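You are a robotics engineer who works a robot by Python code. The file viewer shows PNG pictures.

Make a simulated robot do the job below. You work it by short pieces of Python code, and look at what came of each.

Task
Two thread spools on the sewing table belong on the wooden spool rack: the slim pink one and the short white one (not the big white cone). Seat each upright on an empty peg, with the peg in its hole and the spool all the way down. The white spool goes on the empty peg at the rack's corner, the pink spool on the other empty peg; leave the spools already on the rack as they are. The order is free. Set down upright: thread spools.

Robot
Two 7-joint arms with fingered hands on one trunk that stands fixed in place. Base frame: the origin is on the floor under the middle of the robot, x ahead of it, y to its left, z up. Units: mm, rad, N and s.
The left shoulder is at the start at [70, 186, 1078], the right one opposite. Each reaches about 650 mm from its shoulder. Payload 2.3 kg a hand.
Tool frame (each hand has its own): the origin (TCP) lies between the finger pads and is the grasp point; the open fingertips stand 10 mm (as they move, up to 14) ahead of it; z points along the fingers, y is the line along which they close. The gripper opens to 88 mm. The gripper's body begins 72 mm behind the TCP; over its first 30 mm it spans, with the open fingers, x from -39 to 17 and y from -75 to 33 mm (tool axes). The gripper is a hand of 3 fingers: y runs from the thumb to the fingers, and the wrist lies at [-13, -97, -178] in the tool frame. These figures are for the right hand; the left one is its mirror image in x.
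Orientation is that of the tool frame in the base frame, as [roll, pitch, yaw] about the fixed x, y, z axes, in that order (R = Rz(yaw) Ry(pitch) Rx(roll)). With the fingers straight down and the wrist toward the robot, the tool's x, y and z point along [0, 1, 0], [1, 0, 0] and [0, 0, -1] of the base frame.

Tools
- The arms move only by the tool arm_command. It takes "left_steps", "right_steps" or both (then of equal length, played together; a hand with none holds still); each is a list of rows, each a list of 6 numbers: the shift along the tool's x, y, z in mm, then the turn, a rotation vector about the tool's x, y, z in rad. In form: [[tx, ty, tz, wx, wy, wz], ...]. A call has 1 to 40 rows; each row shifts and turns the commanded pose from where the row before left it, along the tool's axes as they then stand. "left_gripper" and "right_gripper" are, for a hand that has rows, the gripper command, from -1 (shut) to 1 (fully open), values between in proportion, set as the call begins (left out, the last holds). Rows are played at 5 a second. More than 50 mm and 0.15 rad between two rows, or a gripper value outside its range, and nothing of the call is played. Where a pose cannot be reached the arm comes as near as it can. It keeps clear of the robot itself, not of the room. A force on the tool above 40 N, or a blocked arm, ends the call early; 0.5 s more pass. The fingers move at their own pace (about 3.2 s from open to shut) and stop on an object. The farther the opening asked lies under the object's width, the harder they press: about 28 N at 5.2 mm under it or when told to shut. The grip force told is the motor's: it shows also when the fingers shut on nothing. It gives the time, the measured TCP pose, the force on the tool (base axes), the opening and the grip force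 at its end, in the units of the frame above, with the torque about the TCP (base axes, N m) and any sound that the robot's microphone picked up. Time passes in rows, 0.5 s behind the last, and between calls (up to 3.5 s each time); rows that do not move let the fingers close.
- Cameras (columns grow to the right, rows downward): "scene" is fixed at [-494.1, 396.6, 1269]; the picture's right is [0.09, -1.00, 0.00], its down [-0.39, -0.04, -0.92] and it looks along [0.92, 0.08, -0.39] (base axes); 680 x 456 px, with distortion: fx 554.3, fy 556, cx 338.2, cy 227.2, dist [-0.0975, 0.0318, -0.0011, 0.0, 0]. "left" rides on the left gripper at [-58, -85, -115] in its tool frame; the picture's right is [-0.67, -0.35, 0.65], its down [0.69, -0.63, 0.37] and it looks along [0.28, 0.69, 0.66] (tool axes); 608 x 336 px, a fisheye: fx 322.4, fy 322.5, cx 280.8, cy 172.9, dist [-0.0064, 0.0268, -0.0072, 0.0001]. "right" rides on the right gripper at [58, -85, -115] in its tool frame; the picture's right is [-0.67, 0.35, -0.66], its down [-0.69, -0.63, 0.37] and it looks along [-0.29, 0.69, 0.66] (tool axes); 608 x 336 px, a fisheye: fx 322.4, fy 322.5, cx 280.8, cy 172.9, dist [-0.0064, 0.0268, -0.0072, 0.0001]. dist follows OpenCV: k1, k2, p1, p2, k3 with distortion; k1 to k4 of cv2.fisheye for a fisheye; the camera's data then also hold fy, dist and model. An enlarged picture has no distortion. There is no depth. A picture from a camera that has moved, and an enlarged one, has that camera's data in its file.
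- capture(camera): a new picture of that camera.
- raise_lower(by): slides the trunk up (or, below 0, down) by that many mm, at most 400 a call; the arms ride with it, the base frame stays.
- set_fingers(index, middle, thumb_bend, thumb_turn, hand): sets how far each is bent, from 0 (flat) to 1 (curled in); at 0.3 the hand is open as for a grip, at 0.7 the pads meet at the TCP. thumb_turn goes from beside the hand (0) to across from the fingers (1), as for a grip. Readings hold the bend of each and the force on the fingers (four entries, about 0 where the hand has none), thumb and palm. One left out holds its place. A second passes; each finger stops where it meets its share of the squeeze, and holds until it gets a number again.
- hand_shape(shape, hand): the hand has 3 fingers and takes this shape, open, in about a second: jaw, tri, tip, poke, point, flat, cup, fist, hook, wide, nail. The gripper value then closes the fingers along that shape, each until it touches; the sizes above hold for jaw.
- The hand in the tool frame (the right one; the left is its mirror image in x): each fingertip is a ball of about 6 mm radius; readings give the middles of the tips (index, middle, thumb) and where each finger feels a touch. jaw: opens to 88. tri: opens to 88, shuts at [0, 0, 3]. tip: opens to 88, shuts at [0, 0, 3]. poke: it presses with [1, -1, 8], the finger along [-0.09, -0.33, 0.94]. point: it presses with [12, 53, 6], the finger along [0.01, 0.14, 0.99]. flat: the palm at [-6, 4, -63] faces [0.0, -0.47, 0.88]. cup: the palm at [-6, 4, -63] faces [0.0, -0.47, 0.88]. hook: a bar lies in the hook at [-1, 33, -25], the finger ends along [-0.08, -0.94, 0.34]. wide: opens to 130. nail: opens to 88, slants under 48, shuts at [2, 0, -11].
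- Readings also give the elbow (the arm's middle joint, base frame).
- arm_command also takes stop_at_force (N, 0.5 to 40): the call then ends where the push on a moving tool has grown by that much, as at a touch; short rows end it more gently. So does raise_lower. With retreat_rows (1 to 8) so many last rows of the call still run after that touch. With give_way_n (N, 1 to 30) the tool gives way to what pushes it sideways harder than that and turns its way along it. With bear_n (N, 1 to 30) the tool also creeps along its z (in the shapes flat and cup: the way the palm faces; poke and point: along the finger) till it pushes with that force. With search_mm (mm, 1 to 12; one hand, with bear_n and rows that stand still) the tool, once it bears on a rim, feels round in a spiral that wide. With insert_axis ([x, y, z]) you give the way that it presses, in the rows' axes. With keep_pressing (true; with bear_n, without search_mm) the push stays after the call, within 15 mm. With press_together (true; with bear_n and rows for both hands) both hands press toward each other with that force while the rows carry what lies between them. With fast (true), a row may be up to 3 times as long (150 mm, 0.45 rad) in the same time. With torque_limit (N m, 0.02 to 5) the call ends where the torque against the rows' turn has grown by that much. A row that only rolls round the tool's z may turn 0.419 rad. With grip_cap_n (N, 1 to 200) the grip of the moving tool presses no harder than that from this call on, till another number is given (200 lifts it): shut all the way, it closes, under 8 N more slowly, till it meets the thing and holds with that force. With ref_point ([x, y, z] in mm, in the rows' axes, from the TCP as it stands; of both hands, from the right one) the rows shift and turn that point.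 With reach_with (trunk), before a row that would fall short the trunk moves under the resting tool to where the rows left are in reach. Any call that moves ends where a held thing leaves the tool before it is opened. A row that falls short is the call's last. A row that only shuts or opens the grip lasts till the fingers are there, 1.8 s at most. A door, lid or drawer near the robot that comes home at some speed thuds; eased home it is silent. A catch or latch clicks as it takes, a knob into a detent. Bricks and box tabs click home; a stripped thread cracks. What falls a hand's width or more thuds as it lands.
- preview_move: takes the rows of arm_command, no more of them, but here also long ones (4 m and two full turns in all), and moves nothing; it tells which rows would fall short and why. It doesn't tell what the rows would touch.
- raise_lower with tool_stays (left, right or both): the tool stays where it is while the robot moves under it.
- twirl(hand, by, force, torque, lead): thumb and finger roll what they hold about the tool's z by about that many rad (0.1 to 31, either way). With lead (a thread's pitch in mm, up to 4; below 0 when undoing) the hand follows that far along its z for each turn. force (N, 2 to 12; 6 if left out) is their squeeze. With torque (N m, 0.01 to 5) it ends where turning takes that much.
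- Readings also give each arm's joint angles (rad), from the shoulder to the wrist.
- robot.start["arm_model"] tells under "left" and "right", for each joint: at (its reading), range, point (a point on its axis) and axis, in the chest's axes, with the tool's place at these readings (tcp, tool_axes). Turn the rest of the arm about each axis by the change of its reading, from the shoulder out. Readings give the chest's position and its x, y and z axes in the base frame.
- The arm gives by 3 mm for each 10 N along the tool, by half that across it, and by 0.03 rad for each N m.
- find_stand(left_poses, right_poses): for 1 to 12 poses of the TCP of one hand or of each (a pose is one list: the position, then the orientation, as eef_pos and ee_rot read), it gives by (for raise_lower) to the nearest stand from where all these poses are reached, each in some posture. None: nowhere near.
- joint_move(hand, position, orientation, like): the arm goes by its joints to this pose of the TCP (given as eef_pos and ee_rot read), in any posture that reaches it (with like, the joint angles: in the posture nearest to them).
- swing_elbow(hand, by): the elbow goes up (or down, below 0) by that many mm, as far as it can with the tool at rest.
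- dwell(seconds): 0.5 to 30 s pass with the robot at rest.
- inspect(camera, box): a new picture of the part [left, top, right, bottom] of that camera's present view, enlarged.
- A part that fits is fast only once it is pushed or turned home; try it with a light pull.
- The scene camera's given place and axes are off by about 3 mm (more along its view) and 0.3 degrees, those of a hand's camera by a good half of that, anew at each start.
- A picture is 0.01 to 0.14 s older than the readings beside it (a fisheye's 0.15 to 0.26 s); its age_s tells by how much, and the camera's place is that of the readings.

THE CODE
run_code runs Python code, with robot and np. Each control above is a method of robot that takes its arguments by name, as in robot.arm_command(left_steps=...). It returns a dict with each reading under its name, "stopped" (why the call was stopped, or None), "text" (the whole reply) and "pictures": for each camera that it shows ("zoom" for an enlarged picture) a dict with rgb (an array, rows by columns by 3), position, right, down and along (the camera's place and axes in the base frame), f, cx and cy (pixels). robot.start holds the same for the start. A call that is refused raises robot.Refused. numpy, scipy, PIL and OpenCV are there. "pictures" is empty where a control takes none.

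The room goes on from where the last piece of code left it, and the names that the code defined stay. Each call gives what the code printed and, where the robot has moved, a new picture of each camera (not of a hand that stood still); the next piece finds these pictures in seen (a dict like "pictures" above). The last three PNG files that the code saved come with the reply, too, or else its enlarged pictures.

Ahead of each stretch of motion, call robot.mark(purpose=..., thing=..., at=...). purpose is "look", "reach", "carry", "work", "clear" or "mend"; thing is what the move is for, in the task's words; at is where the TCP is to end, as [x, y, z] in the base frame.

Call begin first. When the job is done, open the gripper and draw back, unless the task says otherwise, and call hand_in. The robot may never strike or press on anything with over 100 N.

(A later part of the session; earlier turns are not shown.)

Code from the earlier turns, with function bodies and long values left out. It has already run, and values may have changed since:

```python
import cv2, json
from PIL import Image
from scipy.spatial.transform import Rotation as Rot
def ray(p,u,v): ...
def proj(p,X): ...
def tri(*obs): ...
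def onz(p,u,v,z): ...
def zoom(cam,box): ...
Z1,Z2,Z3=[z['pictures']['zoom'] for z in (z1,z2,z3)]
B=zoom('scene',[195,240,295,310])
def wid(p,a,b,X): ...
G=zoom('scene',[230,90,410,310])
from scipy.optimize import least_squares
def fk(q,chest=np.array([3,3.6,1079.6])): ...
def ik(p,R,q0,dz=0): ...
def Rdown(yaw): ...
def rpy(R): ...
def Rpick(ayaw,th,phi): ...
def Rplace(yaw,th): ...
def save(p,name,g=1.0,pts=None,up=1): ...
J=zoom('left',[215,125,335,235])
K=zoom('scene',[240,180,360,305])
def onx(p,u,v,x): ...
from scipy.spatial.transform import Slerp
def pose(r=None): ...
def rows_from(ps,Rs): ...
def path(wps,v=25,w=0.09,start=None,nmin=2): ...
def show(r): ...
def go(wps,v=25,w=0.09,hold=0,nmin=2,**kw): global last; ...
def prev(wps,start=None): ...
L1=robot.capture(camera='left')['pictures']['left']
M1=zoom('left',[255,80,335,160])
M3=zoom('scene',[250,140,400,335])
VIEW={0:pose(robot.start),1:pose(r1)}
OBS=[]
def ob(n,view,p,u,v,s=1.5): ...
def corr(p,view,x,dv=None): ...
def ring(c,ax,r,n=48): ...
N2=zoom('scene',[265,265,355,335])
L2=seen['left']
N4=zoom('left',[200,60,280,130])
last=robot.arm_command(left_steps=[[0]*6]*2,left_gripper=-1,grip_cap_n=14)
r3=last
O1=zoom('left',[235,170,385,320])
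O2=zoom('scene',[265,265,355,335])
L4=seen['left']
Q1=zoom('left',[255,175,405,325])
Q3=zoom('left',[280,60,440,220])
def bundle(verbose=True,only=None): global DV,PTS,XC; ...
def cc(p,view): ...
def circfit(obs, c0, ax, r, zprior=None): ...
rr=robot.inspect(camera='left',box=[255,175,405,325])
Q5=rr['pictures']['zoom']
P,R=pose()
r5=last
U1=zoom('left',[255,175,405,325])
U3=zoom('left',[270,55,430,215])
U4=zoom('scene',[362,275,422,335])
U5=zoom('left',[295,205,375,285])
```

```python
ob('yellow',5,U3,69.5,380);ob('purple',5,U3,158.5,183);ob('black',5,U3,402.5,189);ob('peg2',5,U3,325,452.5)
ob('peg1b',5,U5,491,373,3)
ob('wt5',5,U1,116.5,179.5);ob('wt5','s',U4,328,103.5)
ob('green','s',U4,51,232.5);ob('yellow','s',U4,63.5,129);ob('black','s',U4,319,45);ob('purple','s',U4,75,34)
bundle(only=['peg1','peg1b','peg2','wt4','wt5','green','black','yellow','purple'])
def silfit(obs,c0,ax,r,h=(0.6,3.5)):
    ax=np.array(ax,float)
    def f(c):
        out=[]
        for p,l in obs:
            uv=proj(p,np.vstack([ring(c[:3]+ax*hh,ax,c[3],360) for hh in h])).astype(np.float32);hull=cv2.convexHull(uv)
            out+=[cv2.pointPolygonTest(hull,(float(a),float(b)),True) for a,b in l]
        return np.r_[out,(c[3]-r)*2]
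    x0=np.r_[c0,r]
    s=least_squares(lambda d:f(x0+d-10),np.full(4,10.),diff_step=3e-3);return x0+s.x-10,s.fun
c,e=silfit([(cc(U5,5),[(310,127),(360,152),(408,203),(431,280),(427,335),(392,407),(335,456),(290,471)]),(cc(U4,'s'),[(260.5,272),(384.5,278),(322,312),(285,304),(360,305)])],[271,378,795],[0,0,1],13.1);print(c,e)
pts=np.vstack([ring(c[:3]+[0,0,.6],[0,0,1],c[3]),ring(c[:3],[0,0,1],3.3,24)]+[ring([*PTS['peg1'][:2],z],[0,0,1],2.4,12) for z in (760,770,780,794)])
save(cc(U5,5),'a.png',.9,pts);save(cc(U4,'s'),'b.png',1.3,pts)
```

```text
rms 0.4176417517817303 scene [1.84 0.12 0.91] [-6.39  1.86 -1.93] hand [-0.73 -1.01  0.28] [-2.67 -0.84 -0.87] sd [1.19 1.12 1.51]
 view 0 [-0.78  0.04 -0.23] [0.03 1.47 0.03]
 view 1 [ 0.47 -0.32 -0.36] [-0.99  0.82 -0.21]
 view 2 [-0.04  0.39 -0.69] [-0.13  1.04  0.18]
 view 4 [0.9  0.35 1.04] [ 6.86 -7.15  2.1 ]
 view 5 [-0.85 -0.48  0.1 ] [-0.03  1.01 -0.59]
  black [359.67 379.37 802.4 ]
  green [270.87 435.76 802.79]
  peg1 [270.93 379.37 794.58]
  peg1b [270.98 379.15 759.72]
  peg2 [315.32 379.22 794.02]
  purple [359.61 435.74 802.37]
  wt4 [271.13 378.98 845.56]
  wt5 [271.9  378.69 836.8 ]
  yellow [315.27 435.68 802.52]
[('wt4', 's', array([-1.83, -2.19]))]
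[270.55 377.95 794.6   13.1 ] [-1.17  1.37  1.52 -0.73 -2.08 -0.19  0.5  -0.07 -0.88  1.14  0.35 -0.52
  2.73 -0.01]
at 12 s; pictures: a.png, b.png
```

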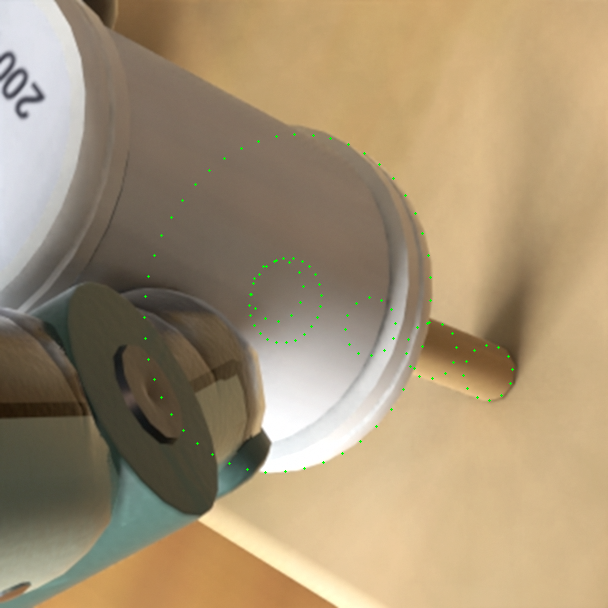

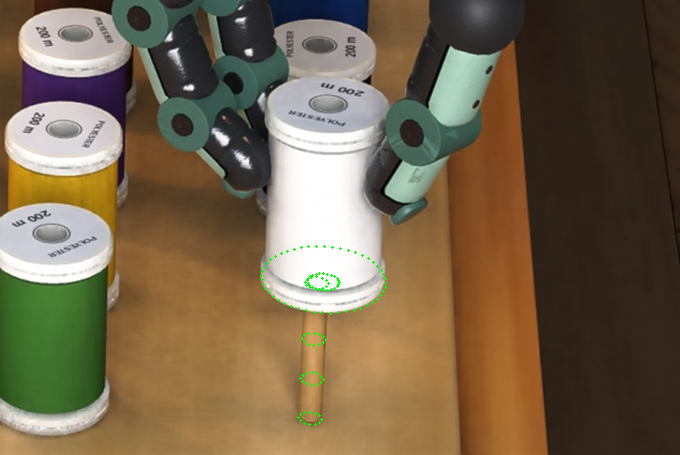

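```python
OBS[:]=[o for o in OBS if o[0]!='wt4']
def align(a,b):
    a=np.array(a,float)/np.linalg.norm(a);b=np.array(b,float)/np.linalg.norm(b);v=np.cross(a,b);n=np.linalg.norm(v)
    return Rot.from_rotvec(v/n*np.arctan2(n,a@b)).as_matrix() if n>1e-9 else np.eye(3)
P,R=pose();bot=np.array([270.55,378.0,794.6]);dR=align([1.1,.55,42.2],[0,0,1])
Pn=np.array([270.95,379.4,795.6])+dR@(P-bot);Rn=dR@R;print(Pn-P)
ps=[P,Pn,Pn,Pn-[0,0,1.5]]+[Pn-[0,0,d] for d in (3.5,6,10,14,18,22,26,30,33,35,37)]
rows=rows_from(np.array(ps),[R]+[Rn]*(len(ps)-1))
last=robot.arm_command(left_steps=rows,stop_at_force=4);show(last);r6=last
V1=zoom('left',[255,175,405,325]);V2=zoom('scene',[362,275,422,335])
```

```text
[-0.48  0.96  1.03]
stopped None t 15.2
  eef_pos [270.1, 380.8, 794.4]
  ee_rot [3.113, 0.016, 2.623]
  force [0.1, 0.0, 3.4]
  wrist_torque [-0.04, 0.01, -0.02]
  finger_gap 18.8
  grip_force 14.0
  bend [0.62, 0.63, 0.61, 1.0]
  finger forces [10.2, 4.2, 0.1, 0.0, 13.7, 0.0]
  fingertips [[-4.1, 15.2, 3.0], [10.3, 14.2, 3.2], [1.4, -15.5, 2.1]]
  joint angles [1.724, -0.194, -0.812, 2.391, -0.26, 0.932, 1.412]
  elbow [299.2, 155.8, 1098.6]
  chest [4.3, 0.9, 1079.1] [('left_touch', [[-3.4, 12.1, 3.4], [8.6, 9.9, 2.9], [-0.6, -12.4, 2.2]]), ("left joints allow a turn about the tool's z of", [4.538, -3.665])]
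at 15 s; pictures: scene, left, 057_zoom.png, 058_zoom.png
```

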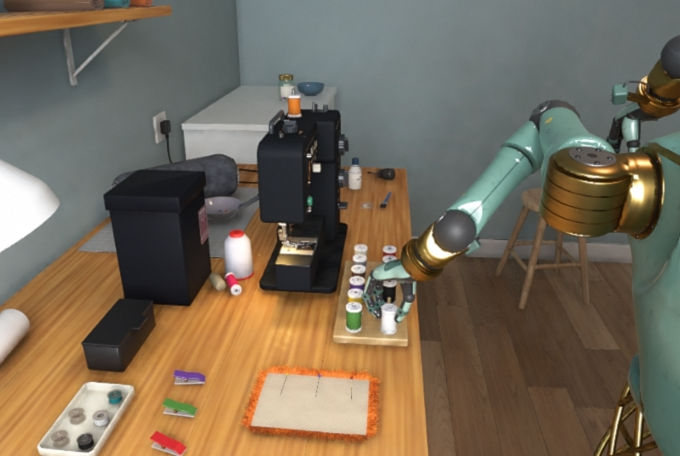

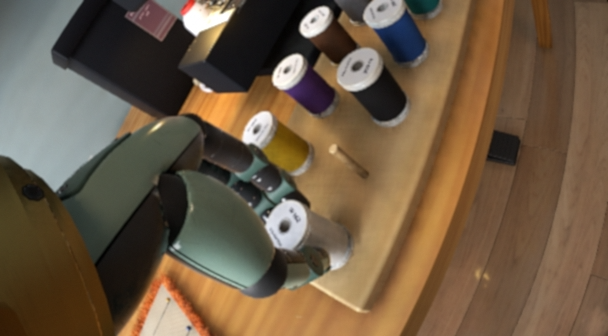

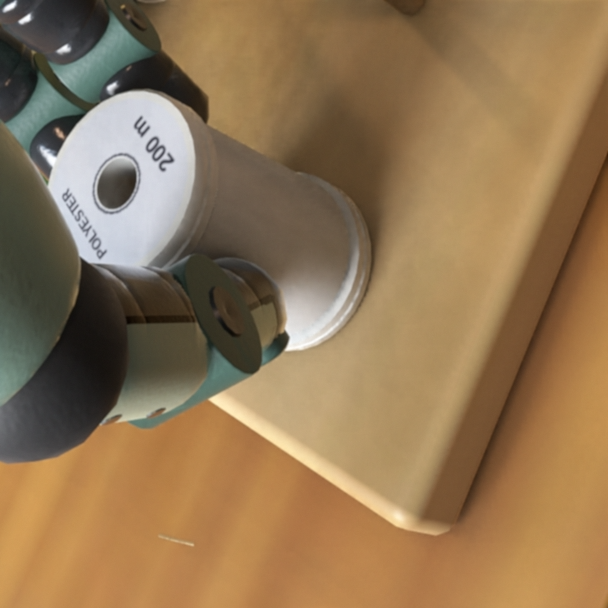

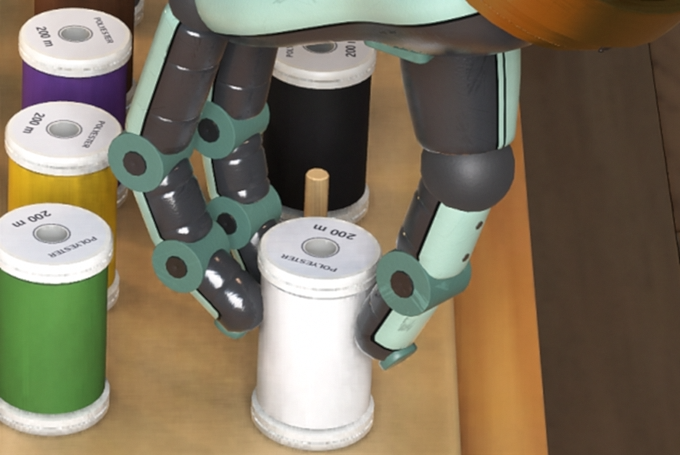

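```python
bundle(False)
def cylfit(obs,a0,b0,r0,fixa=False):
    x0=np.r_[a0,b0,r0]
    def f(c):
        out=[];a,b,r=c[:3],c[3:6],c[6]
        for p,l in obs:
            uv=proj(p,np.vstack([ring(a,b-a,r,180),ring(b,b-a,r,180)])).astype(np.float32);hull=cv2.convexHull(uv)
            out+=[cv2.pointPolygonTest(hull,(float(u),float(v)),True) for u,v in l]
        return np.r_[out,(a[2]-b[2])*5,(a-a0)*(5 if fixa else .01)]
    s=least_squares(lambda d:f(x0+d-10),np.full(7,10.),diff_step=3e-3);return x0+s.x-10,s.fun
Bs,M1c,N4c=cc(B,'s'),cc(M1,1),cc(N4,2)
pk,e=cylfit([(Bs,[(211,243),(219,221),(243,210),(268,217),(319,322),(310,346),(283,356),(258,347),(248,325)]),(M1c,[(260,185),(275,152),(320,136),(368,148),(386,180),(244,460),(262,498),(315,514)])],PTS['pinktop'],PTS['pinktop']+[50,26,0],10,True)
print(pk,e,np.linalg.norm(pk[3:6]-pk[:3]),np.degrees(np.arctan2(*(pk[3:5]-pk[:2])[::-1])))
bn,e=tri((Bs,184,300),(M1c,193,393));print('beige end',bn,e)
bg,e=cylfit([(Bs,[(108,245),(118,220),(143,212),(165,220),(120,280),(207,268),(145,308)]),(M1c,[(121,220),(123,370),(253,220),(190,153),(150,165),(228,168)])],bn,bn+[35,25,0],10,True)
print(bg,e,np.degrees(np.arctan2(*(bg[3:5]-bg[:2])[::-1])))
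a=(pk[3:6]-pk[:3]);a/=np.linalg.norm(a);n=np.array([-a[1],a[0],0]);print('beige in pink frame',(bn-pk[:3])@a,(bn-pk[:3])@n,(bg[3:6]-pk[:3])@a,(bg[3:6]-pk[:3])@n)
Ks,Jc=cc(K,'s'),cc(J,0)
print('arm top R',tri((Ks,378,314),(Jc,356,304)));print('arm top L',tri((Ks,250,307),(Jc,208,451),(N4c,122,178)))
print('arm bot L',tri((Ks,255,401),(Jc,327,501),(N4c,558,490)))
print('head bot L',tri((cc(M3,'s'),190,190),(cc(L1,1),228,57)),'head bot R',tri((Ks,352,158),(cc(L1,1),300,45)))
print('box base',onz(M1c,45,482,746),onz(M1c,240,55,746),onz(cc(Z2,'s'),72,326,746))
print('base plate',onz(cc(Z2,'s'),345,262,746),onz(cc(Z2,'s'),380,270,746))
# hand joints, view 2 (gap 44) and 3 (gap 18)
VIEW[3]=pose(r3);DV[3]=np.zeros(6)
for vw,ps_,pl,lst in [(2,N2,L2,[('thumb mcp',(436,175),(268,283)),('thumb ip',(430,268),(318,287)),('idx dip',(238,197),(273,173)),('idx pip',(228,122),(245,150)),('mid dip',(184,223),(253,186)),('idx tip',(247,241),(289,188))]),(3,O2,cc(O1,3),[])]:
    P,R=VIEW[vw]
    for nm,s_,l_ in lst:
        X,e=tri((cc(ps_,'s'),*s_),(cc(pl,vw),*l_));print(nm,R.T@(X-P),e)
del VIEW[3]
W1=zoom('scene',[350,170,520,345])
```

```text
[380.97 660.09 756.08 430.2  685.99 756.14   9.85] [ 0.62 -0.54  0.51  0.11  0.95 -1.82 -0.23 -0.52  1.05 -1.    0.91 -0.33
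 -0.49  0.4  -1.02  2.41 -0.65 -0.29  1.38 -0.27  0.1 ] 55.62925321131956 27.74852595449294
beige end [390.97 692.74 756.99] [0.06, 0.06]
[390.96 692.75 757.05 424.14 715.83 756.74  10.73] [ 3.52  0.1   2.66  2.98 -1.18  0.12  2.13 -1.42 -1.68 -1.42 -3.29  0.18
  1.47  1.54 -0.05  0.09  0.3 ] 34.809828566886324
beige in pink frame 24.04854336453916 24.233652488712544 64.15812382147135 29.22284691718006
arm top R (array([358.63, 518.26, 824.77]), [0.5, 0.5])
arm top L (array([359.06, 579.29, 825.08]), [0.64, 0.84, 0.29])
arm bot L (array([359.07, 579.54, 774.23]), [0.87, 0.88, 0.53])
head bot L (array([390.7 , 608.99, 891.61]), [0.34, 0.34]) head bot R (array([388.23, 533.56, 893.16]), [0.75, 0.75])
box base [374.54 734.37 746.  ] [458.98 734.1  746.  ] [333.15 735.54 746.  ]
base plate [405.2  619.95 746.  ] [399.  600.9 746. ]
thumb mcp [ -2.71 -36.59 -36.79] [0.35, 0.35]
thumb ip [ -3.39 -34.49  -8.32] [0.3, 0.3]
idx dip [-8.19 32.79 -5.14] [0.73, 0.73]
idx pip [-10.12  36.83 -25.6 ] [0.74, 0.74]
mid dip [ 7.27 38.8  -3.13] [1.17, 1.17]
idx tip [-6.77 28.75  6.67] [0.28, 0.28]
at 15 s; pictures: 060_zoom.png
```

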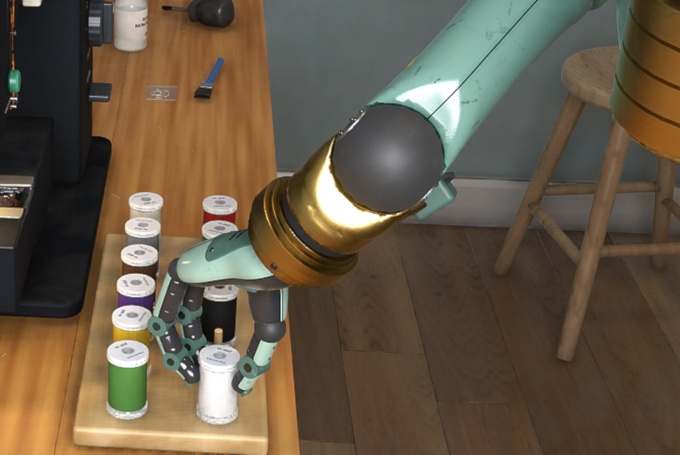

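```python
OFF=np.array([-2.3,-0.3,3.3])
WR=np.array([13,-97,-178.])+OFF*.7;dW=np.array([0,.606,.7955])
def cap(a,b,r0,r1=None,n=6):
    r1=r0 if r1 is None else r1
    return [np.r_[np.array(a,float)*(1-t)+np.array(b,float)*t,r0*(1-t)+r1*t] for t in np.linspace(0,1,n)]
def tool_tri(obs):
    Aa=np.zeros((3,3));b=np.zeros(3);rs=[]
    for p,(P,R),u,v in obs:
        o,d=ray(cc(p,'s'),u,v);o=R.T@(o-P);d=R.T@d;M=np.eye(3)-np.outer(d,d);Aa+=M;b+=M@o;rs.append((o,M))
    X=np.linalg.solve(Aa,b);return X,[round(float(np.linalg.norm(M@(X-o))),1) for o,M in rs]
camc,e=tool_tri([(G,VIEW[0],485,123),(M3,VIEW[1],467,118)]);print('cam box',camc,e)
br,e=tool_tri([(G,VIEW[0],388,127),(M3,VIEW[1],400,146)]);print('bracket',br,e)
def hand(gap):
    h=gap/2+6;S={}
    S['wrist']=cap(WR,WR+dW*50,30,30)
    S['flange']=[np.r_[c,5] for d in (66,75,84) for c in ring(WR+dW*d,dW,32,24)]
    S['cam']=[np.r_[camc,19]]+cap(br,camc,8)+cap(camc+[0,-5,-18],WR+dW*35+[-30,0,0],6)
    S['palm']=sum([cap(WR+dW*90+[dx,0,0],[dx-1,20,-57],15,10) for dx in (-11,11)],[])
    S['thumb']=cap([0,-35,-70],[-2.7,-30-.25*h,-37],14,10)+cap([-2.7,-30-.25*h,-37],[-3,-.75*h-13.5,-8],7,8)+cap([-3,-.75*h-13.5,-8],[-2.6,-h-.6,7],6.3)
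    S['index']=cap([-11,20,-57],[-10,.5*h+23,-26],8)+cap([-10,.5*h+23,-26],[-8,.8*h+11,-5],7.5)+cap([-8,.8*h+11,-5],[-7.2,h,6.6],6.2)
    S['middle']=cap([9,22,-57],[9,.5*h+30,-26],8)+cap([9,.5*h+30,-26],[7.5,.8*h+16,-4],7.5)+cap([7.5,.8*h+16,-4],[7,h,6.4],6.2)
    return {k:np.array(v) for k,v in S.items()}
def overlay(p,PR,gap,name):
    q=cc(p,'s');S=np.vstack(list(hand(gap).values()));Cs=PR[0]+S[:,:3]@PR[1].T
    m=np.zeros(q['rgb'].shape[:2],np.uint8)
    for c,r in zip(Cs,S[:,3]):cv2.fillConvexPoly(m,proj(q,ring(c,c-q['position'],r)).round().astype(np.int32),255)
    im=q['rgb'].copy();cs,_=cv2.findContours(m,cv2.RETR_LIST,cv2.CHAIN_APPROX_NONE);cv2.drawContours(im,cs,-1,(255,0,255),1);Image.fromarray(im).save(name)
overlay(G,VIEW[0],88,'a.png');overlay(M3,VIEW[1],53,'b.png');overlay(W1,pose(r6),19,'c.png')
```

```text
cam box [ -65.81  -98.04 -124.7 ] [0.9, 0.9]
bracket [ -15.97  -78.76 -116.1 ] [0.8, 0.8]
at 15 s; pictures: a.png, b.png, c.png
```

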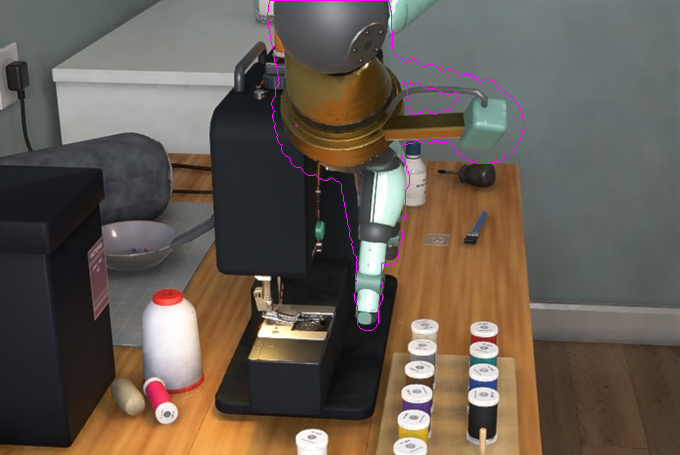

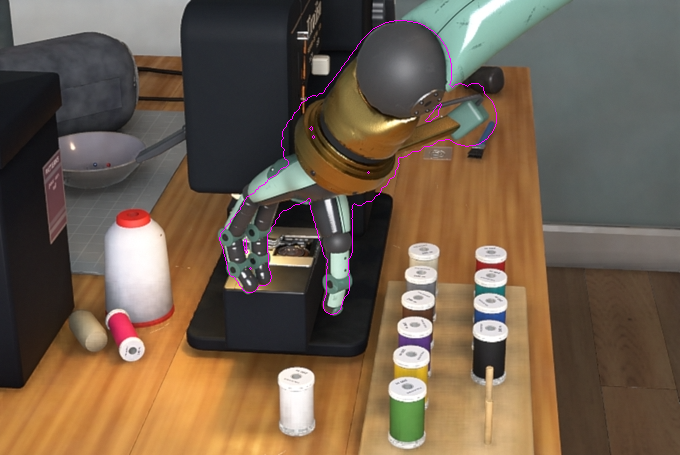

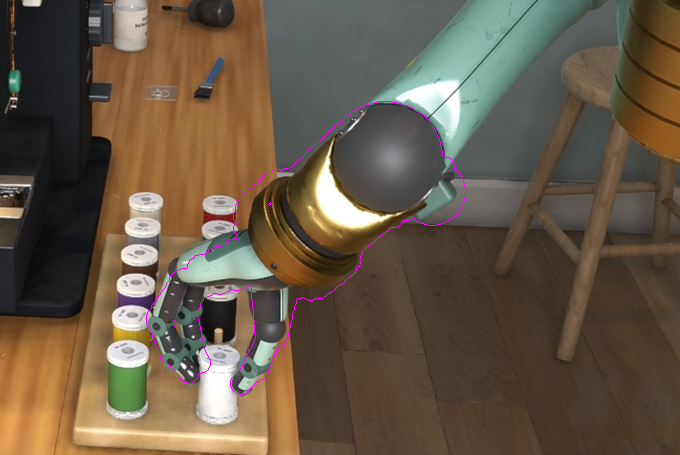

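```python
_h=hand
def hand(gap):
    S=_h(gap);S['flange']=np.array([np.r_[c,5] for d in (66,73,80) for c in ring(WR+dW*d+[-1,0,0],dW,27.5,24)]);S['cam'][0,3]=17;return S
def sbox(X,lo,hi):
    q=np.maximum(np.array(lo)-X,X-np.array(hi));return np.linalg.norm(np.maximum(q,0),axis=1)+np.minimum(q.max(1),0)
def scyl(X,a,b,r):
    a=np.array(a,float);b=np.array(b,float);L=np.linalg.norm(b-a);d=(b-a)/L;s=(X-a)@d;rho=np.linalg.norm(X-a-np.outer(s,d),axis=1)
    q=np.stack([rho-r,np.abs(s-L/2)-L/2],1);return np.linalg.norm(np.maximum(q,0),axis=1)+np.minimum(q.max(1),0)
SP=[(271+44.35*i,435.7) for i in range(6)]+[(271+44.35*i,379.3) for i in (0,2,3,4,5)]
OBST={'arm':lambda X:sbox(X,[358.6,518,770],[700,580,825]),'head':lambda X:sbox(X,[388,530,891],[700,610,1035]),
 'foot':lambda X:sbox(X,[408,535,825],[470,590,891]),'base':lambda X:sbox(X,[400,482,746],[715,622,764]),
 'box':lambda X:np.minimum(sbox(X,[333,734,746],[459,870,930]),sbox(X,[328,729,928],[464,875,958])),
 'beige':lambda X:scyl(X,bg[:3],bg[3:6],10.7),'cone':lambda X:scyl(X,[464,677,746],[464,677,836],29),'table':lambda X:X[:,2]-746,
 'spools':lambda X:np.min([scyl(X,[x,y,760],[x,y,803],13.2) for x,y in SP],0)}
def clear(P,R,gap,H=None,skip=()):
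    out=[]
    for k,S in (H or hand(gap)).items():
        X=P+S[:,:3]@R.T
        for o,f in OBST.items():
            if o not in skip: out.append((round(float((f(X)-S[:,3]).min()),1),k,o))
    return sorted(out)
H36=hand(34);gp=np.array([-1.3,-0.3,6.6])
for th in (20,25,30,35,40,45):
    for phi in (-20,-10,0,10):
        R=Rpick(27.7,th,phi);P=pk[:3]+a*12+[0,0,2]-R@gp;w=P+R@WR
        print(th,phi,'reach',round(np.hypot(w[0]-71,w[1]-185)),w.round(),clear(P,R,34,H36)[:6])
```

```text
20 -20 reach 389 [270. 519. 839.] [(-11.6, 'middle', 'table'), (3.1, 'index', 'table'), (3.8, 'index', 'beige'), (5.6, 'palm', 'table'), (9.7, 'middle', 'beige'), (11.4, 'thumb', 'base')]
20 -10 reach 382 [276. 507. 825.] [(-6.0, 'middle', 'table'), (3.8, 'index', 'beige'), (6.9, 'thumb', 'base'), (7.3, 'index', 'table'), (9.0, 'middle', 'beige'), (9.5, 'palm', 'table')]
20 0 reach 377 [281. 498. 809.] [(-1.8, 'middle', 'table'), (3.9, 'index', 'beige'), (4.2, 'thumb', 'base'), (6.9, 'thumb', 'table'), (8.8, 'middle', 'beige'), (10.3, 'flange', 'table')]
20 10 reach 374 [285. 492. 791.] [(0.7, 'flange', 'table'), (2.3, 'middle', 'table'), (2.8, 'thumb', 'table'), (3.4, 'cam', 'arm'), (3.5, 'thumb', 'base'), (4.1, 'index', 'beige')]
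25 -20 reach 396 [272. 526. 853.] [(-10.6, 'middle', 'table'), (2.9, 'index', 'table'), (3.3, 'index', 'beige'), (10.3, 'middle', 'beige'), (10.8, 'palm', 'table'), (12.3, 'thumb', 'base')]
25 -10 reach 388 [280. 512. 839.] [(-5.5, 'middle', 'table'), (3.3, 'index', 'beige'), (7.1, 'index', 'table'), (7.6, 'thumb', 'base'), (9.6, 'middle', 'beige'), (10.8, 'thumb', 'table')]
25 0 reach 382 [286. 501. 824.] [(-1.5, 'middle', 'table'), (3.4, 'index', 'beige'), (4.3, 'thumb', 'base'), (6.8, 'thumb', 'table'), (9.5, 'middle', 'beige'), (11.2, 'index', 'table')]
25 10 reach 377 [290. 492. 806.] [(1.1, 'cam', 'arm'), (2.6, 'middle', 'table'), (2.7, 'thumb', 'table'), (3.2, 'thumb', 'base'), (3.6, 'index', 'beige'), (7.0, 'thumb', 'arm')]
30 -20 reach 404 [276. 533. 867.] [(-9.5, 'middle', 'table'), (2.7, 'index', 'table'), (2.9, 'index', 'beige'), (10.8, 'middle', 'beige'), (13.3, 'thumb', 'base'), (14.6, 'thumb', 'table')]
30 -10 reach 395 [284. 517. 854.] [(-5.1, 'middle', 'table'), (2.9, 'index', 'beige'), (6.9, 'index', 'table'), (8.3, 'thumb', 'base'), (10.3, 'middle', 'beige'), (10.8, 'thumb', 'table')]
30 0 reach 387 [291. 504. 838.] [(-1.2, 'middle', 'table'), (3.0, 'index', 'beige'), (4.5, 'thumb', 'base'), (6.7, 'thumb', 'table'), (8.8, 'cam', 'head'), (9.7, 'flange', 'arm')]
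30 10 reach 382 [297. 493. 820.] [(-0.8, 'cam', 'arm'), (2.6, 'thumb', 'base'), (2.7, 'thumb', 'table'), (3.0, 'middle', 'table'), (3.2, 'index', 'beige'), (5.8, 'flange', 'arm')]
35 -20 reach 413 [280. 541. 880.] [(-8.4, 'middle', 'table'), (2.4, 'index', 'beige'), (2.5, 'index', 'table'), (11.3, 'middle', 'beige'), (14.1, 'thumb', 'base'), (14.5, 'thumb', 'table')]
35 -10 reach 402 [290. 523. 868.] [(-4.7, 'middle', 'table'), (2.4, 'index', 'beige'), (6.6, 'index', 'table'), (7.5, 'cam', 'head'), (9.0, 'thumb', 'base'), (10.7, 'thumb', 'table')]
35 0 reach 394 [298. 507. 852.] [(-2.7, 'cam', 'head'), (-0.8, 'middle', 'table'), (2.5, 'index', 'beige'), (4.9, 'thumb', 'base'), (5.2, 'flange', 'arm'), (6.6, 'thumb', 'table')]
35 10 reach 387 [305. 494. 834.] [(-2.0, 'cam', 'arm'), (0.6, 'flange', 'arm'), (2.1, 'thumb', 'base'), (2.6, 'thumb', 'table'), (2.7, 'index', 'beige'), (3.4, 'middle', 'table')]
40 -20 reach 423 [286. 549. 892.] [(-7.9, 'middle', 'table'), (2.1, 'index', 'beige'), (2.2, 'index', 'table'), (10.3, 'cam', 'head'), (11.8, 'middle', 'beige'), (14.5, 'thumb', 'table')]
40 -10 reach 411 [296. 529. 881.] [(-4.3, 'middle', 'table'), (-2.2, 'cam', 'head'), (2.0, 'index', 'beige'), (6.3, 'index', 'table'), (9.2, 'flange', 'arm'), (9.7, 'thumb', 'base')]
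40 0 reach 402 [306. 511. 866.] [(-13.7, 'cam', 'head'), (-0.3, 'middle', 'table'), (0.7, 'flange', 'arm'), (2.1, 'index', 'beige'), (5.3, 'thumb', 'base'), (6.3, 'cam', 'foot')]
40 10 reach 394 [314. 496. 847.] [(-5.1, 'flange', 'arm'), (-3.5, 'cam', 'foot'), (0.2, 'cam', 'arm'), (1.1, 'cam', 'head'), (1.9, 'thumb', 'base'), (2.3, 'index', 'beige')]
45 -20 reach 433 [293. 557. 904.] [(-7.5, 'middle', 'table'), (0.5, 'cam', 'head'), (1.7, 'index', 'beige'), (1.8, 'index', 'table'), (12.2, 'middle', 'beige'), (14.4, 'thumb', 'table')]
45 -10 reach 421 [304. 536. 893.] [(-12.3, 'cam', 'head'), (-3.8, 'middle', 'table'), (1.7, 'index', 'beige'), (6.0, 'index', 'table'), (8.8, 'flange', 'arm'), (10.5, 'thumb', 'base')]
45 0 reach 411 [315. 516. 878.] [(-22.6, 'cam', 'head'), (-3.0, 'cam', 'foot'), (-1.5, 'flange', 'arm'), (0.2, 'middle', 'table'), (1.8, 'index', 'beige'), (5.9, 'thumb', 'base')]
45 10 reach 403 [324. 499. 859.] [(-14.7, 'cam', 'foot'), (-8.9, 'flange', 'arm'), (-3.5, 'cam', 'head'), (-3.1, 'palm', 'arm'), (-1.1, 'wrist', 'arm'), (1.9, 'index', 'beige')]
at 15 s; pictures: none, as the robot has not moved
```

```python
H32=hand(32);H18=hand(17)
def Rp(th,phi,psi):return Rpick(27.7+psi,th,phi)
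res=[]
for th in (20,25,30,35):
  for phi in (4,8,12):
    for psi in (0,-6,-12,-18):
        R=Rp(th,phi,psi);P=pk[:3]+a*11-R@gp
        low=min(c[0] for c in clear(P,R,17,H18)+clear(P,R,32,H32) if c[2]=='table' and c[1] in('middle','thumb'))
        P=P+[0,0,1.5-low];w=P+R@WR
        cl=clear(P,R,32,H32)
        big=[c for c in cl if c[1] not in('index','middle','thumb')][:2];fin=[c for c in cl if c[1] in('index','middle','thumb') and c[2]!='table'][:2]
        print(th,phi,psi,'dz',round(1.5-low,1),'reach',round(np.hypot(w[0]-71,w[1]-185)),'wz',round(w[2]),big,fin)
```

```text
20 4 0 dz 4.3 reach 375 wz 804 [(8.8, 'flange', 'table'), (12.0, 'palm', 'table')] [(4.6, 'thumb', 'base'), (5.1, 'index', 'beige')]
20 4 -6 dz 4.3 reach 376 wz 804 [(8.8, 'flange', 'table'), (12.0, 'palm', 'table')] [(2.9, 'index', 'beige'), (6.7, 'thumb', 'base')]
20 4 -12 dz 4.3 reach 380 wz 804 [(8.8, 'flange', 'table'), (12.0, 'palm', 'table')] [(0.7, 'index', 'beige'), (5.1, 'middle', 'beige')]
20 4 -18 dz 4.3 reach 388 wz 804 [(8.8, 'flange', 'table'), (12.0, 'palm', 'table')] [(-1.3, 'index', 'beige'), (2.8, 'middle', 'beige')]
20 8 0 dz 3.2 reach 373 wz 796 [(3.8, 'flange', 'table'), (7.3, 'cam', 'arm')] [(4.3, 'thumb', 'base'), (5.2, 'index', 'beige')]
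20 8 -6 dz 3.2 reach 374 wz 796 [(3.8, 'flange', 'table'), (7.8, 'palm', 'table')] [(3.0, 'index', 'beige'), (6.5, 'thumb', 'base')]
20 8 -12 dz 3.2 reach 378 wz 796 [(3.8, 'flange', 'table'), (7.8, 'palm', 'table')] [(0.9, 'index', 'beige'), (5.0, 'middle', 'beige')]
20 8 -18 dz 3.2 reach 386 wz 796 [(3.8, 'flange', 'table'), (7.8, 'palm', 'table')] [(-1.0, 'index', 'beige'), (2.6, 'middle', 'beige')]
20 12 0 dz 2.1 reach 372 wz 787 [(-1.1, 'flange', 'table'), (-0.2, 'cam', 'arm')] [(4.2, 'thumb', 'base'), (5.3, 'index', 'beige')]
20 12 -6 dz 2.1 reach 373 wz 787 [(-1.1, 'flange', 'table'), (3.6, 'palm', 'table')] [(3.2, 'index', 'beige'), (6.4, 'thumb', 'base')]
20 12 -12 dz 2.1 reach 377 wz 787 [(-1.1, 'flange', 'table'), (3.6, 'palm', 'table')] [(1.2, 'index', 'beige'), (4.9, 'middle', 'beige')]
20 12 -18 dz 2.1 reach 384 wz 787 [(-1.1, 'flange', 'table'), (3.6, 'palm', 'table')] [(-0.6, 'index', 'beige'), (2.5, 'middle', 'beige')]
25 4 0 dz 4.0 reach 379 wz 819 [(10.4, 'cam', 'arm'), (13.1, 'flange', 'arm')] [(4.6, 'index', 'beige'), (4.6, 'thumb', 'base')]
25 4 -6 dz 4.0 reach 379 wz 819 [(18.9, 'flange', 'table'), (21.4, 'palm', 'table')] [(2.4, 'index', 'beige'), (6.5, 'thumb', 'base')]
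25 4 -12 dz 4.0 reach 383 wz 819 [(18.9, 'flange', 'table'), (21.4, 'palm', 'table')] [(0.3, 'index', 'beige'), (5.7, 'middle', 'beige')]
25 4 -18 dz 4.0 reach 390 wz 819 [(18.9, 'flange', 'table'), (21.4, 'palm', 'table')] [(-1.7, 'index', 'beige'), (3.4, 'middle', 'beige')]
25 8 0 dz 2.9 reach 377 wz 810 [(4.5, 'cam', 'arm'), (11.8, 'flange', 'arm')] [(4.1, 'thumb', 'base'), (4.7, 'index', 'beige')]
25 8 -6 dz 2.9 reach 377 wz 810 [(13.9, 'flange', 'table'), (17.2, 'cam', 'arm')] [(2.5, 'index', 'beige'), (6.1, 'thumb', 'base')]
25 8 -12 dz 2.9 reach 380 wz 810 [(13.9, 'flange', 'table'), (17.2, 'palm', 'table')] [(0.5, 'index', 'beige'), (5.6, 'middle', 'beige')]
25 8 -18 dz 2.9 reach 387 wz 810 [(13.9, 'flange', 'table'), (17.2, 'palm', 'table')] [(-1.5, 'index', 'beige'), (3.2, 'middle', 'beige')]
25 12 0 dz 1.8 reach 375 wz 802 [(-0.5, 'cam', 'arm'), (8.8, 'flange', 'table')] [(3.9, 'thumb', 'base'), (4.8, 'index', 'beige')]
25 12 -6 dz 1.8 reach 375 wz 802 [(8.7, 'cam', 'arm'), (8.8, 'flange', 'table')] [(2.7, 'index', 'beige'), (5.9, 'thumb', 'base')]
25 12 -12 dz 1.8 reach 378 wz 802 [(8.8, 'flange', 'table'), (12.8, 'palm', 'table')] [(0.7, 'index', 'beige'), (5.6, 'middle', 'beige')]
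25 12 -18 dz 1.8 reach 384 wz 802 [(8.8, 'flange', 'table'), (12.8, 'palm', 'table')] [(-1.1, 'index', 'beige'), (3.1, 'middle', 'beige')]
30 4 0 dz 3.6 reach 384 wz 833 [(8.8, 'cam', 'arm'), (8.9, 'flange', 'arm')] [(4.2, 'index', 'beige'), (4.6, 'thumb', 'base')]
30 4 -6 dz 3.6 reach 384 wz 833 [(19.0, 'cam', 'arm'), (19.5, 'flange', 'arm')] [(2.0, 'index', 'beige'), (6.3, 'thumb', 'base')]
30 4 -12 dz 3.6 reach 387 wz 833 [(27.1, 'palm', 'table'), (28.8, 'flange', 'table')] [(-0.2, 'index', 'beige'), (6.3, 'middle', 'beige')]
30 4 -18 dz 3.6 reach 393 wz 833 [(27.1, 'palm', 'table'), (28.8, 'flange', 'table')] [(-2.2, 'index', 'beige'), (4.0, 'middle', 'beige')]
30 8 0 dz 2.6 reach 382 wz 825 [(2.4, 'cam', 'arm'), (7.4, 'flange', 'arm')] [(4.0, 'thumb', 'base'), (4.2, 'index', 'beige')]
30 8 -6 dz 2.6 reach 381 wz 825 [(13.9, 'cam', 'arm'), (18.3, 'flange', 'arm')] [(2.1, 'index', 'beige'), (5.7, 'thumb', 'base')]
30 8 -12 dz 2.6 reach 383 wz 825 [(23.7, 'flange', 'table'), (24.9, 'cam', 'arm')] [(0.0, 'index', 'beige'), (6.2, 'middle', 'beige')]
30 8 -18 dz 2.6 reach 389 wz 825 [(23.7, 'flange', 'table'), (26.3, 'palm', 'table')] [(-1.9, 'index', 'beige'), (3.8, 'middle', 'beige')]
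30 12 0 dz 1.5 reach 380 wz 816 [(-2.2, 'cam', 'arm'), (6.0, 'flange', 'arm')] [(3.4, 'thumb', 'base'), (4.3, 'index', 'beige')]
30 12 -6 dz 1.5 reach 378 wz 816 [(8.0, 'cam', 'arm'), (17.2, 'flange', 'arm')] [(2.2, 'index', 'beige'), (5.5, 'thumb', 'base')]
30 12 -12 dz 1.5 reach 380 wz 816 [(17.0, 'cam', 'arm'), (18.2, 'flange', 'table')] [(0.2, 'index', 'beige'), (6.2, 'middle', 'beige')]
30 12 -18 dz 1.5 reach 386 wz 816 [(18.2, 'flange', 'table'), (21.9, 'palm', 'table')] [(-1.6, 'index', 'beige'), (3.7, 'middle', 'beige')]
35 4 0 dz 3.2 reach 390 wz 846 [(-2.2, 'cam', 'head'), (4.2, 'flange', 'arm')] [(3.7, 'index', 'beige'), (4.7, 'thumb', 'base')]
35 4 -6 dz 3.2 reach 389 wz 846 [(8.8, 'cam', 'head'), (14.6, 'flange', 'arm')] [(1.5, 'index', 'beige'), (6.1, 'thumb', 'base')]
35 4 -12 dz 3.2 reach 392 wz 846 [(21.0, 'cam', 'head'), (24.5, 'flange', 'arm')] [(-0.6, 'index', 'beige'), (6.9, 'middle', 'beige')]
35 4 -18 dz 3.2 reach 397 wz 846 [(31.9, 'palm', 'table'), (33.1, 'cam', 'head')] [(-2.6, 'index', 'beige'), (4.5, 'middle', 'beige')]
35 8 0 dz 2.2 reach 388 wz 838 [(0.9, 'cam', 'arm'), (2.4, 'flange', 'arm')] [(3.6, 'thumb', 'base'), (3.8, 'index', 'beige')]
35 8 -6 dz 2.2 reach 386 wz 838 [(11.2, 'cam', 'arm'), (11.2, 'cam', 'head')] [(1.6, 'index', 'beige'), (5.3, 'thumb', 'base')]
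35 8 -12 dz 2.2 reach 388 wz 838 [(21.7, 'cam', 'arm'), (22.3, 'cam', 'head')] [(-0.4, 'index', 'beige'), (6.8, 'middle', 'beige')]
35 8 -18 dz 2.2 reach 392 wz 838 [(31.5, 'cam', 'arm'), (32.1, 'palm', 'table')] [(-2.3, 'index', 'beige'), (4.4, 'middle', 'beige')]
35 12 0 dz 1.5 reach 385 wz 830 [(-3.0, 'cam', 'arm'), (0.7, 'flange', 'arm')] [(2.7, 'thumb', 'base'), (3.9, 'index', 'beige')]
35 12 -6 dz 1.5 reach 383 wz 830 [(5.6, 'cam', 'arm'), (11.9, 'flange', 'arm')] [(1.8, 'index', 'beige'), (5.0, 'thumb', 'base')]
35 12 -12 dz 1.5 reach 384 wz 830 [(15.8, 'cam', 'arm'), (22.2, 'flange', 'arm')] [(-0.2, 'index', 'beige'), (6.8, 'middle', 'beige')]
35 12 -18 dz 1.5 reach 388 wz 830 [(24.2, 'cam', 'arm'), (27.7, 'flange', 'table')] [(-2.1, 'index', 'beige'), (4.3, 'middle', 'beige')]
at 15 s; pictures: none, as the robot has not moved
```

```python
Rg=Rp(29,7,-5);Pg=pk[:3]+a*10-Rg@gp+[0,0,3.0]
Ppre=Pg-a*32+[0,0,12]
print(Pg,Ppre,rpy(Rg),clear(Pg,Rg,32,H32)[:9])
P,R=pose();DZ=90
wp=[(P+[0,0,38],R),([283,480,868],Slerp([0,1],Rot.from_matrix([R,Rg]))(.38).as_matrix()),(Ppre+[0,0,DZ],Rg)]
ps,Rs=path(wp,25,.1);q=np.array(last['left_joint angles'])
for p_,R_ in list(zip(ps,Rs))[::2]:
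    q,e,pts=ik(p_,R_,q,0);print(p_.round(),q,round(e,1),clear(p_,R_,36,H36)[:2])
for p_ in (Ppre,Pg):
    q,e,pts=ik(p_,Rg,q,-DZ);print(q,e,pts[3],clear(p_,Rg,32,H32)[:3])
for yaw in (45,60,75,90):
    qq,e,pts=ik(np.array([315,379,850.]),Rplace(yaw,29),np.array(r6['left_joint angles']),-DZ);print(yaw,qq,e,pts[3],clear(np.array([315,379,811.]),Rplace(yaw,29),32,H32)[:3])
prev(wp)
```

```text
[383.89 662.32 761.18] [355.57 647.42 773.14] [ 2.89  1.05 -2.96] [(2.5, 'middle', 'table'), (3.5, 'index', 'beige'), (5.0, 'thumb', 'table'), (5.7, 'thumb', 'base'), (10.0, 'middle', 'beige'), (14.0, 'thumb', 'arm'), (14.7, 'index', 'table'), (14.8, 'cam', 'arm'), (18.7, 'flange', 'arm')]
[270. 381. 794.] [ 1.72 -0.2  -0.8   2.37 -0.25  0.91  1.42] 0.0 [(1.7, 'middle', 'spools'), (3.1, 'thumb', 'spools')]
[270. 381. 810.] [ 1.78 -0.21 -0.83  2.41 -0.31  0.9   1.42] 0.0 [(3.1, 'thumb', 'spools'), (5.4, 'index', 'spools')]
[270. 383. 839.] [ 1.9  -0.21 -0.88  2.48 -0.39  0.9   1.43] 0.0 [(22.3, 'thumb', 'spools'), (27.2, 'middle', 'spools')]
[274. 417. 858.] [ 1.93 -0.06 -0.95  2.45 -0.38  1.    1.47] 0.0 [(39.1, 'thumb', 'spools'), (43.4, 'middle', 'spools')]
[281. 466. 867.] [ 1.93  0.14 -1.01  2.31 -0.37  1.05  1.53] 0.0 [(48.5, 'thumb', 'spools'), (67.3, 'middle', 'spools')]
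[289. 506. 868.] [ 1.91  0.28 -0.98  2.16 -0.29  1.05  1.59] 0.0 [(61.8, 'thumb', 'spools'), (67.1, 'index', 'arm')]
[303. 545. 868.] [ 1.89  0.41 -0.93  1.98 -0.18  1.01  1.66] 0.0 [(53.0, 'thumb', 'arm'), (60.2, 'index', 'arm')]
[320. 585. 867.] [ 1.84  0.51 -0.85  1.76 -0.06  0.92  1.71] 0.0 [(37.6, 'thumb', 'arm'), (57.0, 'middle', 'arm')]
[341. 623. 865.] [ 1.74  0.6  -0.76  1.49  0.09  0.79  1.74] 0.0 [(35.5, 'thumb', 'arm'), (39.2, 'thumb', 'head')]
[354. 644. 863.] [ 1.66  0.65 -0.7   1.3   0.2   0.7   1.73] 0.0 [(29.3, 'thumb', 'head'), (44.9, 'thumb', 'arm')]
[ 1.64  0.65 -0.69  1.27  0.22  0.68  1.73] 0.00012799876779246168 [243.18 337.34 985.75] [(14.5, 'middle', 'table'), (16.8, 'thumb', 'arm'), (17.0, 'thumb', 'table')]
[ 1.47  0.67 -0.64  0.95  0.36  0.49  1.67] 0.001932683221038532 [237.16 340.14 955.16] [(2.5, 'middle', 'table'), (3.5, 'index', 'beige'), (5.0, 'thumb', 'table')]
45 [ 2.47 -0.36 -0.63  2.2  -0.56 -0.14  0.93] 0.0037411139766261653 [ 219.5   118.11 1150.67] [(4.9, 'index', 'spools'), (11.8, 'thumb', 'spools'), (17.0, 'middle', 'spools')]
60 [ 2.41 -0.34 -0.63  2.03 -0.34 -0.43  0.92] 0.003476152546513249 [ 230.84  122.75 1141.33] [(11.1, 'index', 'spools'), (13.7, 'middle', 'spools'), (17.7, 'thumb', 'spools')]
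75 [ 2.31 -0.3  -0.67  1.84 -0.21 -0.7   0.98] 0.003771101753199498 [ 245.71  131.61 1127.6 ] [(10.7, 'middle', 'spools'), (16.3, 'index', 'spools'), (23.5, 'thumb', 'spools')]
90 [ 2.22 -0.23 -0.72  1.63 -0.12 -0.97  1.07] 0.004536829664074366 [ 260.16  148.22 1113.22] [(10.9, 'index', 'spools'), (10.9, 'middle', 'spools'), (29.1, 'thumb', 'spools')]
every row is in reach
left fingertips at the last pose, as now bent (base frame): [[356.0, 663.0, 867.0], [349.0, 661.0, 854.0], [364.0, 633.0, 858.0]]
at 15 s; pictures: scene
```

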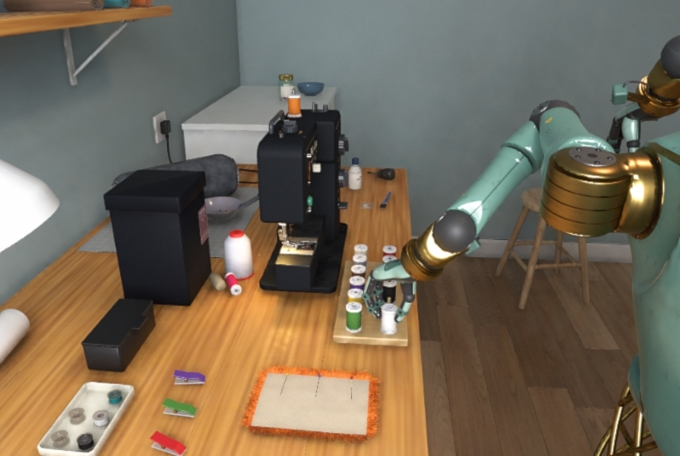

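```python
P,R=pose()
robot.mark(purpose='clear',thing='white spool',at=list(P+[0,0,38]))
last=robot.arm_command(left_steps=[[0,0,-.5,0,0,0],[0,0,-.5,0,0,0],[0]*6],left_gripper=-0.24);show(last)
assert last['left_finger_gap']>29
robot.mark(purpose='reach',thing='pink spool',at=list(Pg))
go(wp,v=28,w=.11,hold=1);r7=last
X1=robot.capture(camera='left')['pictures']['left']
```

```text
stopped None t 16.9
  eef_pos [270.4, 380.4, 793.9]
  ee_rot [3.115, 0.015, 2.621]
  force [-0.7, 0.6, -0.2]
  wrist_torque [-0.01, 0.01, 0.03]
  finger_gap 34.0
  grip_force 0.1
  bend [0.55, 0.55, 0.55, 1.0]
  finger forces [0.0, 0.0, 0.0, 0.0, 0.1, 0.0]
  fingertips [[-4.4, 23.1, 2.5], [8.6, 22.6, 2.6], [-0.3, -23.3, 1.0]]
  joint angles [1.726, -0.197, -0.81, 2.393, -0.258, 0.93, 1.412]
  elbow [296.0, 157.3, 1097.0]
  chest [4.6, 1.4, 1077.4] [("left joints allow a turn about the tool's z of", [4.538, -3.665])]
stopped None t 20.7
  eef_pos [356.6, 648.4, 863.3]
  ee_rot [2.891, 1.053, -2.968]
  force [0.0, 0.1, 0.0]
  wrist_torque [0.0, 0.01, 0.0]
  finger_gap 34.1
  grip_force 0.0
  bend [0.55, 0.55, 0.55, 1.0]
  finger forces [0.0, 0.1, 0.1, 0.0, 0.1, 0.0]
  fingertips [[-4.4, 23.1, 2.5], [9.4, 21.7, 3.7], [0.4, -24.3, 1.9]]
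  joint angles [1.721, 0.696, -0.658, 1.307, 0.192, 0.724, 1.655]
  elbow [235.8, 343.1, 1086.6]
  chest [4.0, 3.4, 1077.8] [("left joints allow a turn about the tool's z of", [1.222, -1.571])]
at 21 s; pictures: scene, left
```

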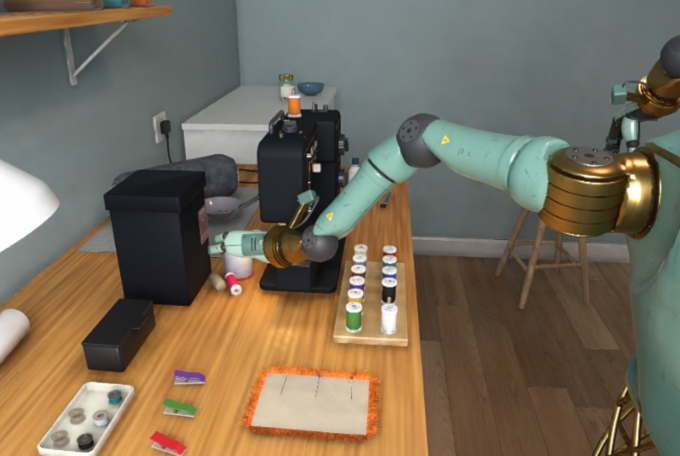

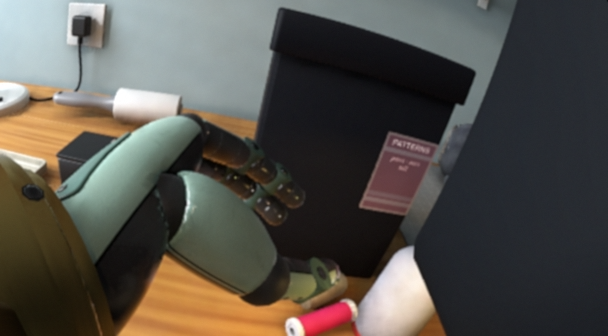

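```python
P,R=pose()
for d in (0,30,60,90):print(d,clear(P-[0,0,d],R,34,H36)[:4])
X2=zoom('scene',[185,170,365,320]);overlay(X2,(P,R),34,'a.png')
X3=zoom('left',[275,270,375,336]);save(X3,'b.png')
```

```text
0 [(27.8, 'thumb', 'head'), (44.3, 'thumb', 'foot'), (44.9, 'cam', 'head'), (47.4, 'thumb', 'arm')]
30 [(26.0, 'thumb', 'arm'), (44.3, 'thumb', 'foot'), (44.9, 'cam', 'head'), (48.8, 'middle', 'box')]
60 [(16.9, 'thumb', 'arm'), (39.2, 'thumb', 'base'), (44.8, 'middle', 'table'), (44.9, 'cam', 'head')]
90 [(14.8, 'middle', 'table'), (16.9, 'thumb', 'arm'), (17.0, 'thumb', 'table'), (22.9, 'thumb', 'base')]
at 21 s; pictures: a.png, b.png
```

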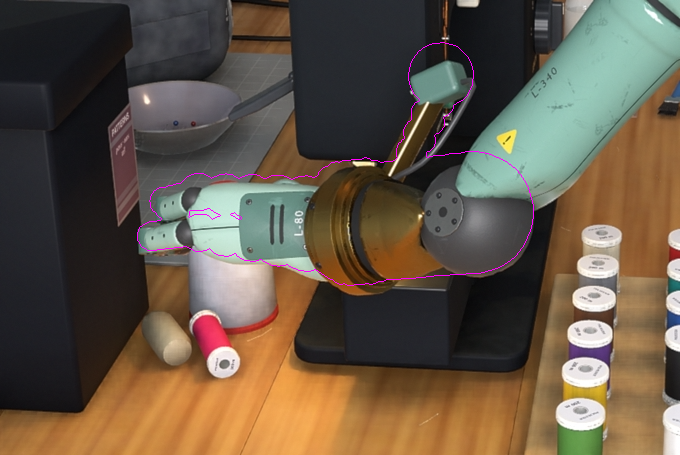

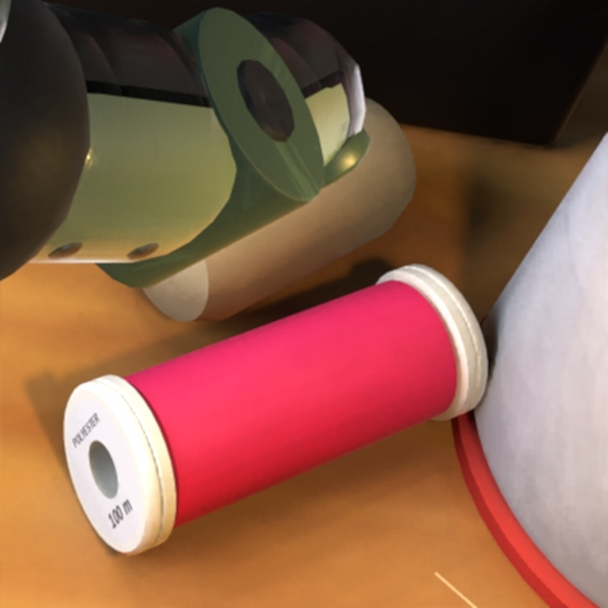

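```python
VIEW[7]=pose(r7);ob('pinktop',7,X3,104,468.5)
last=robot.raise_lower(by=-88);show(last);r8=last
Y0=robot.capture(camera='left')['pictures']['left']
Y1=zoom('left',[245,165,425,320]);Y2=zoom('scene',[190,225,340,335])
```

```text
stopped None t 22.3
  eef_pos [355.1, 647.9, 776.9]
  ee_rot [2.887, 1.053, -2.971]
  force [0.3, -0.8, -0.5]
  wrist_torque [0.0, 0.0, -0.01]
  finger_gap 34.1
  grip_force 0.1
  bend [0.55, 0.55, 0.55, 1.0]
  finger forces [0.0, 0.0, 0.0, 0.1, 0.0, 0.0]
  fingertips [[-4.4, 23.1, 2.5], [9.4, 21.7, 3.7], [0.4, -24.3, 1.9]]
  joint angles [1.712, 0.679, -0.679, 1.309, 0.19, 0.717, 1.684]
  elbow [239.8, 339.0, 996.5]
  chest [3.3, 3.7, 989.6] []
at 22 s; pictures: scene, right, left, 071_zoom.png, 072_zoom.png
```

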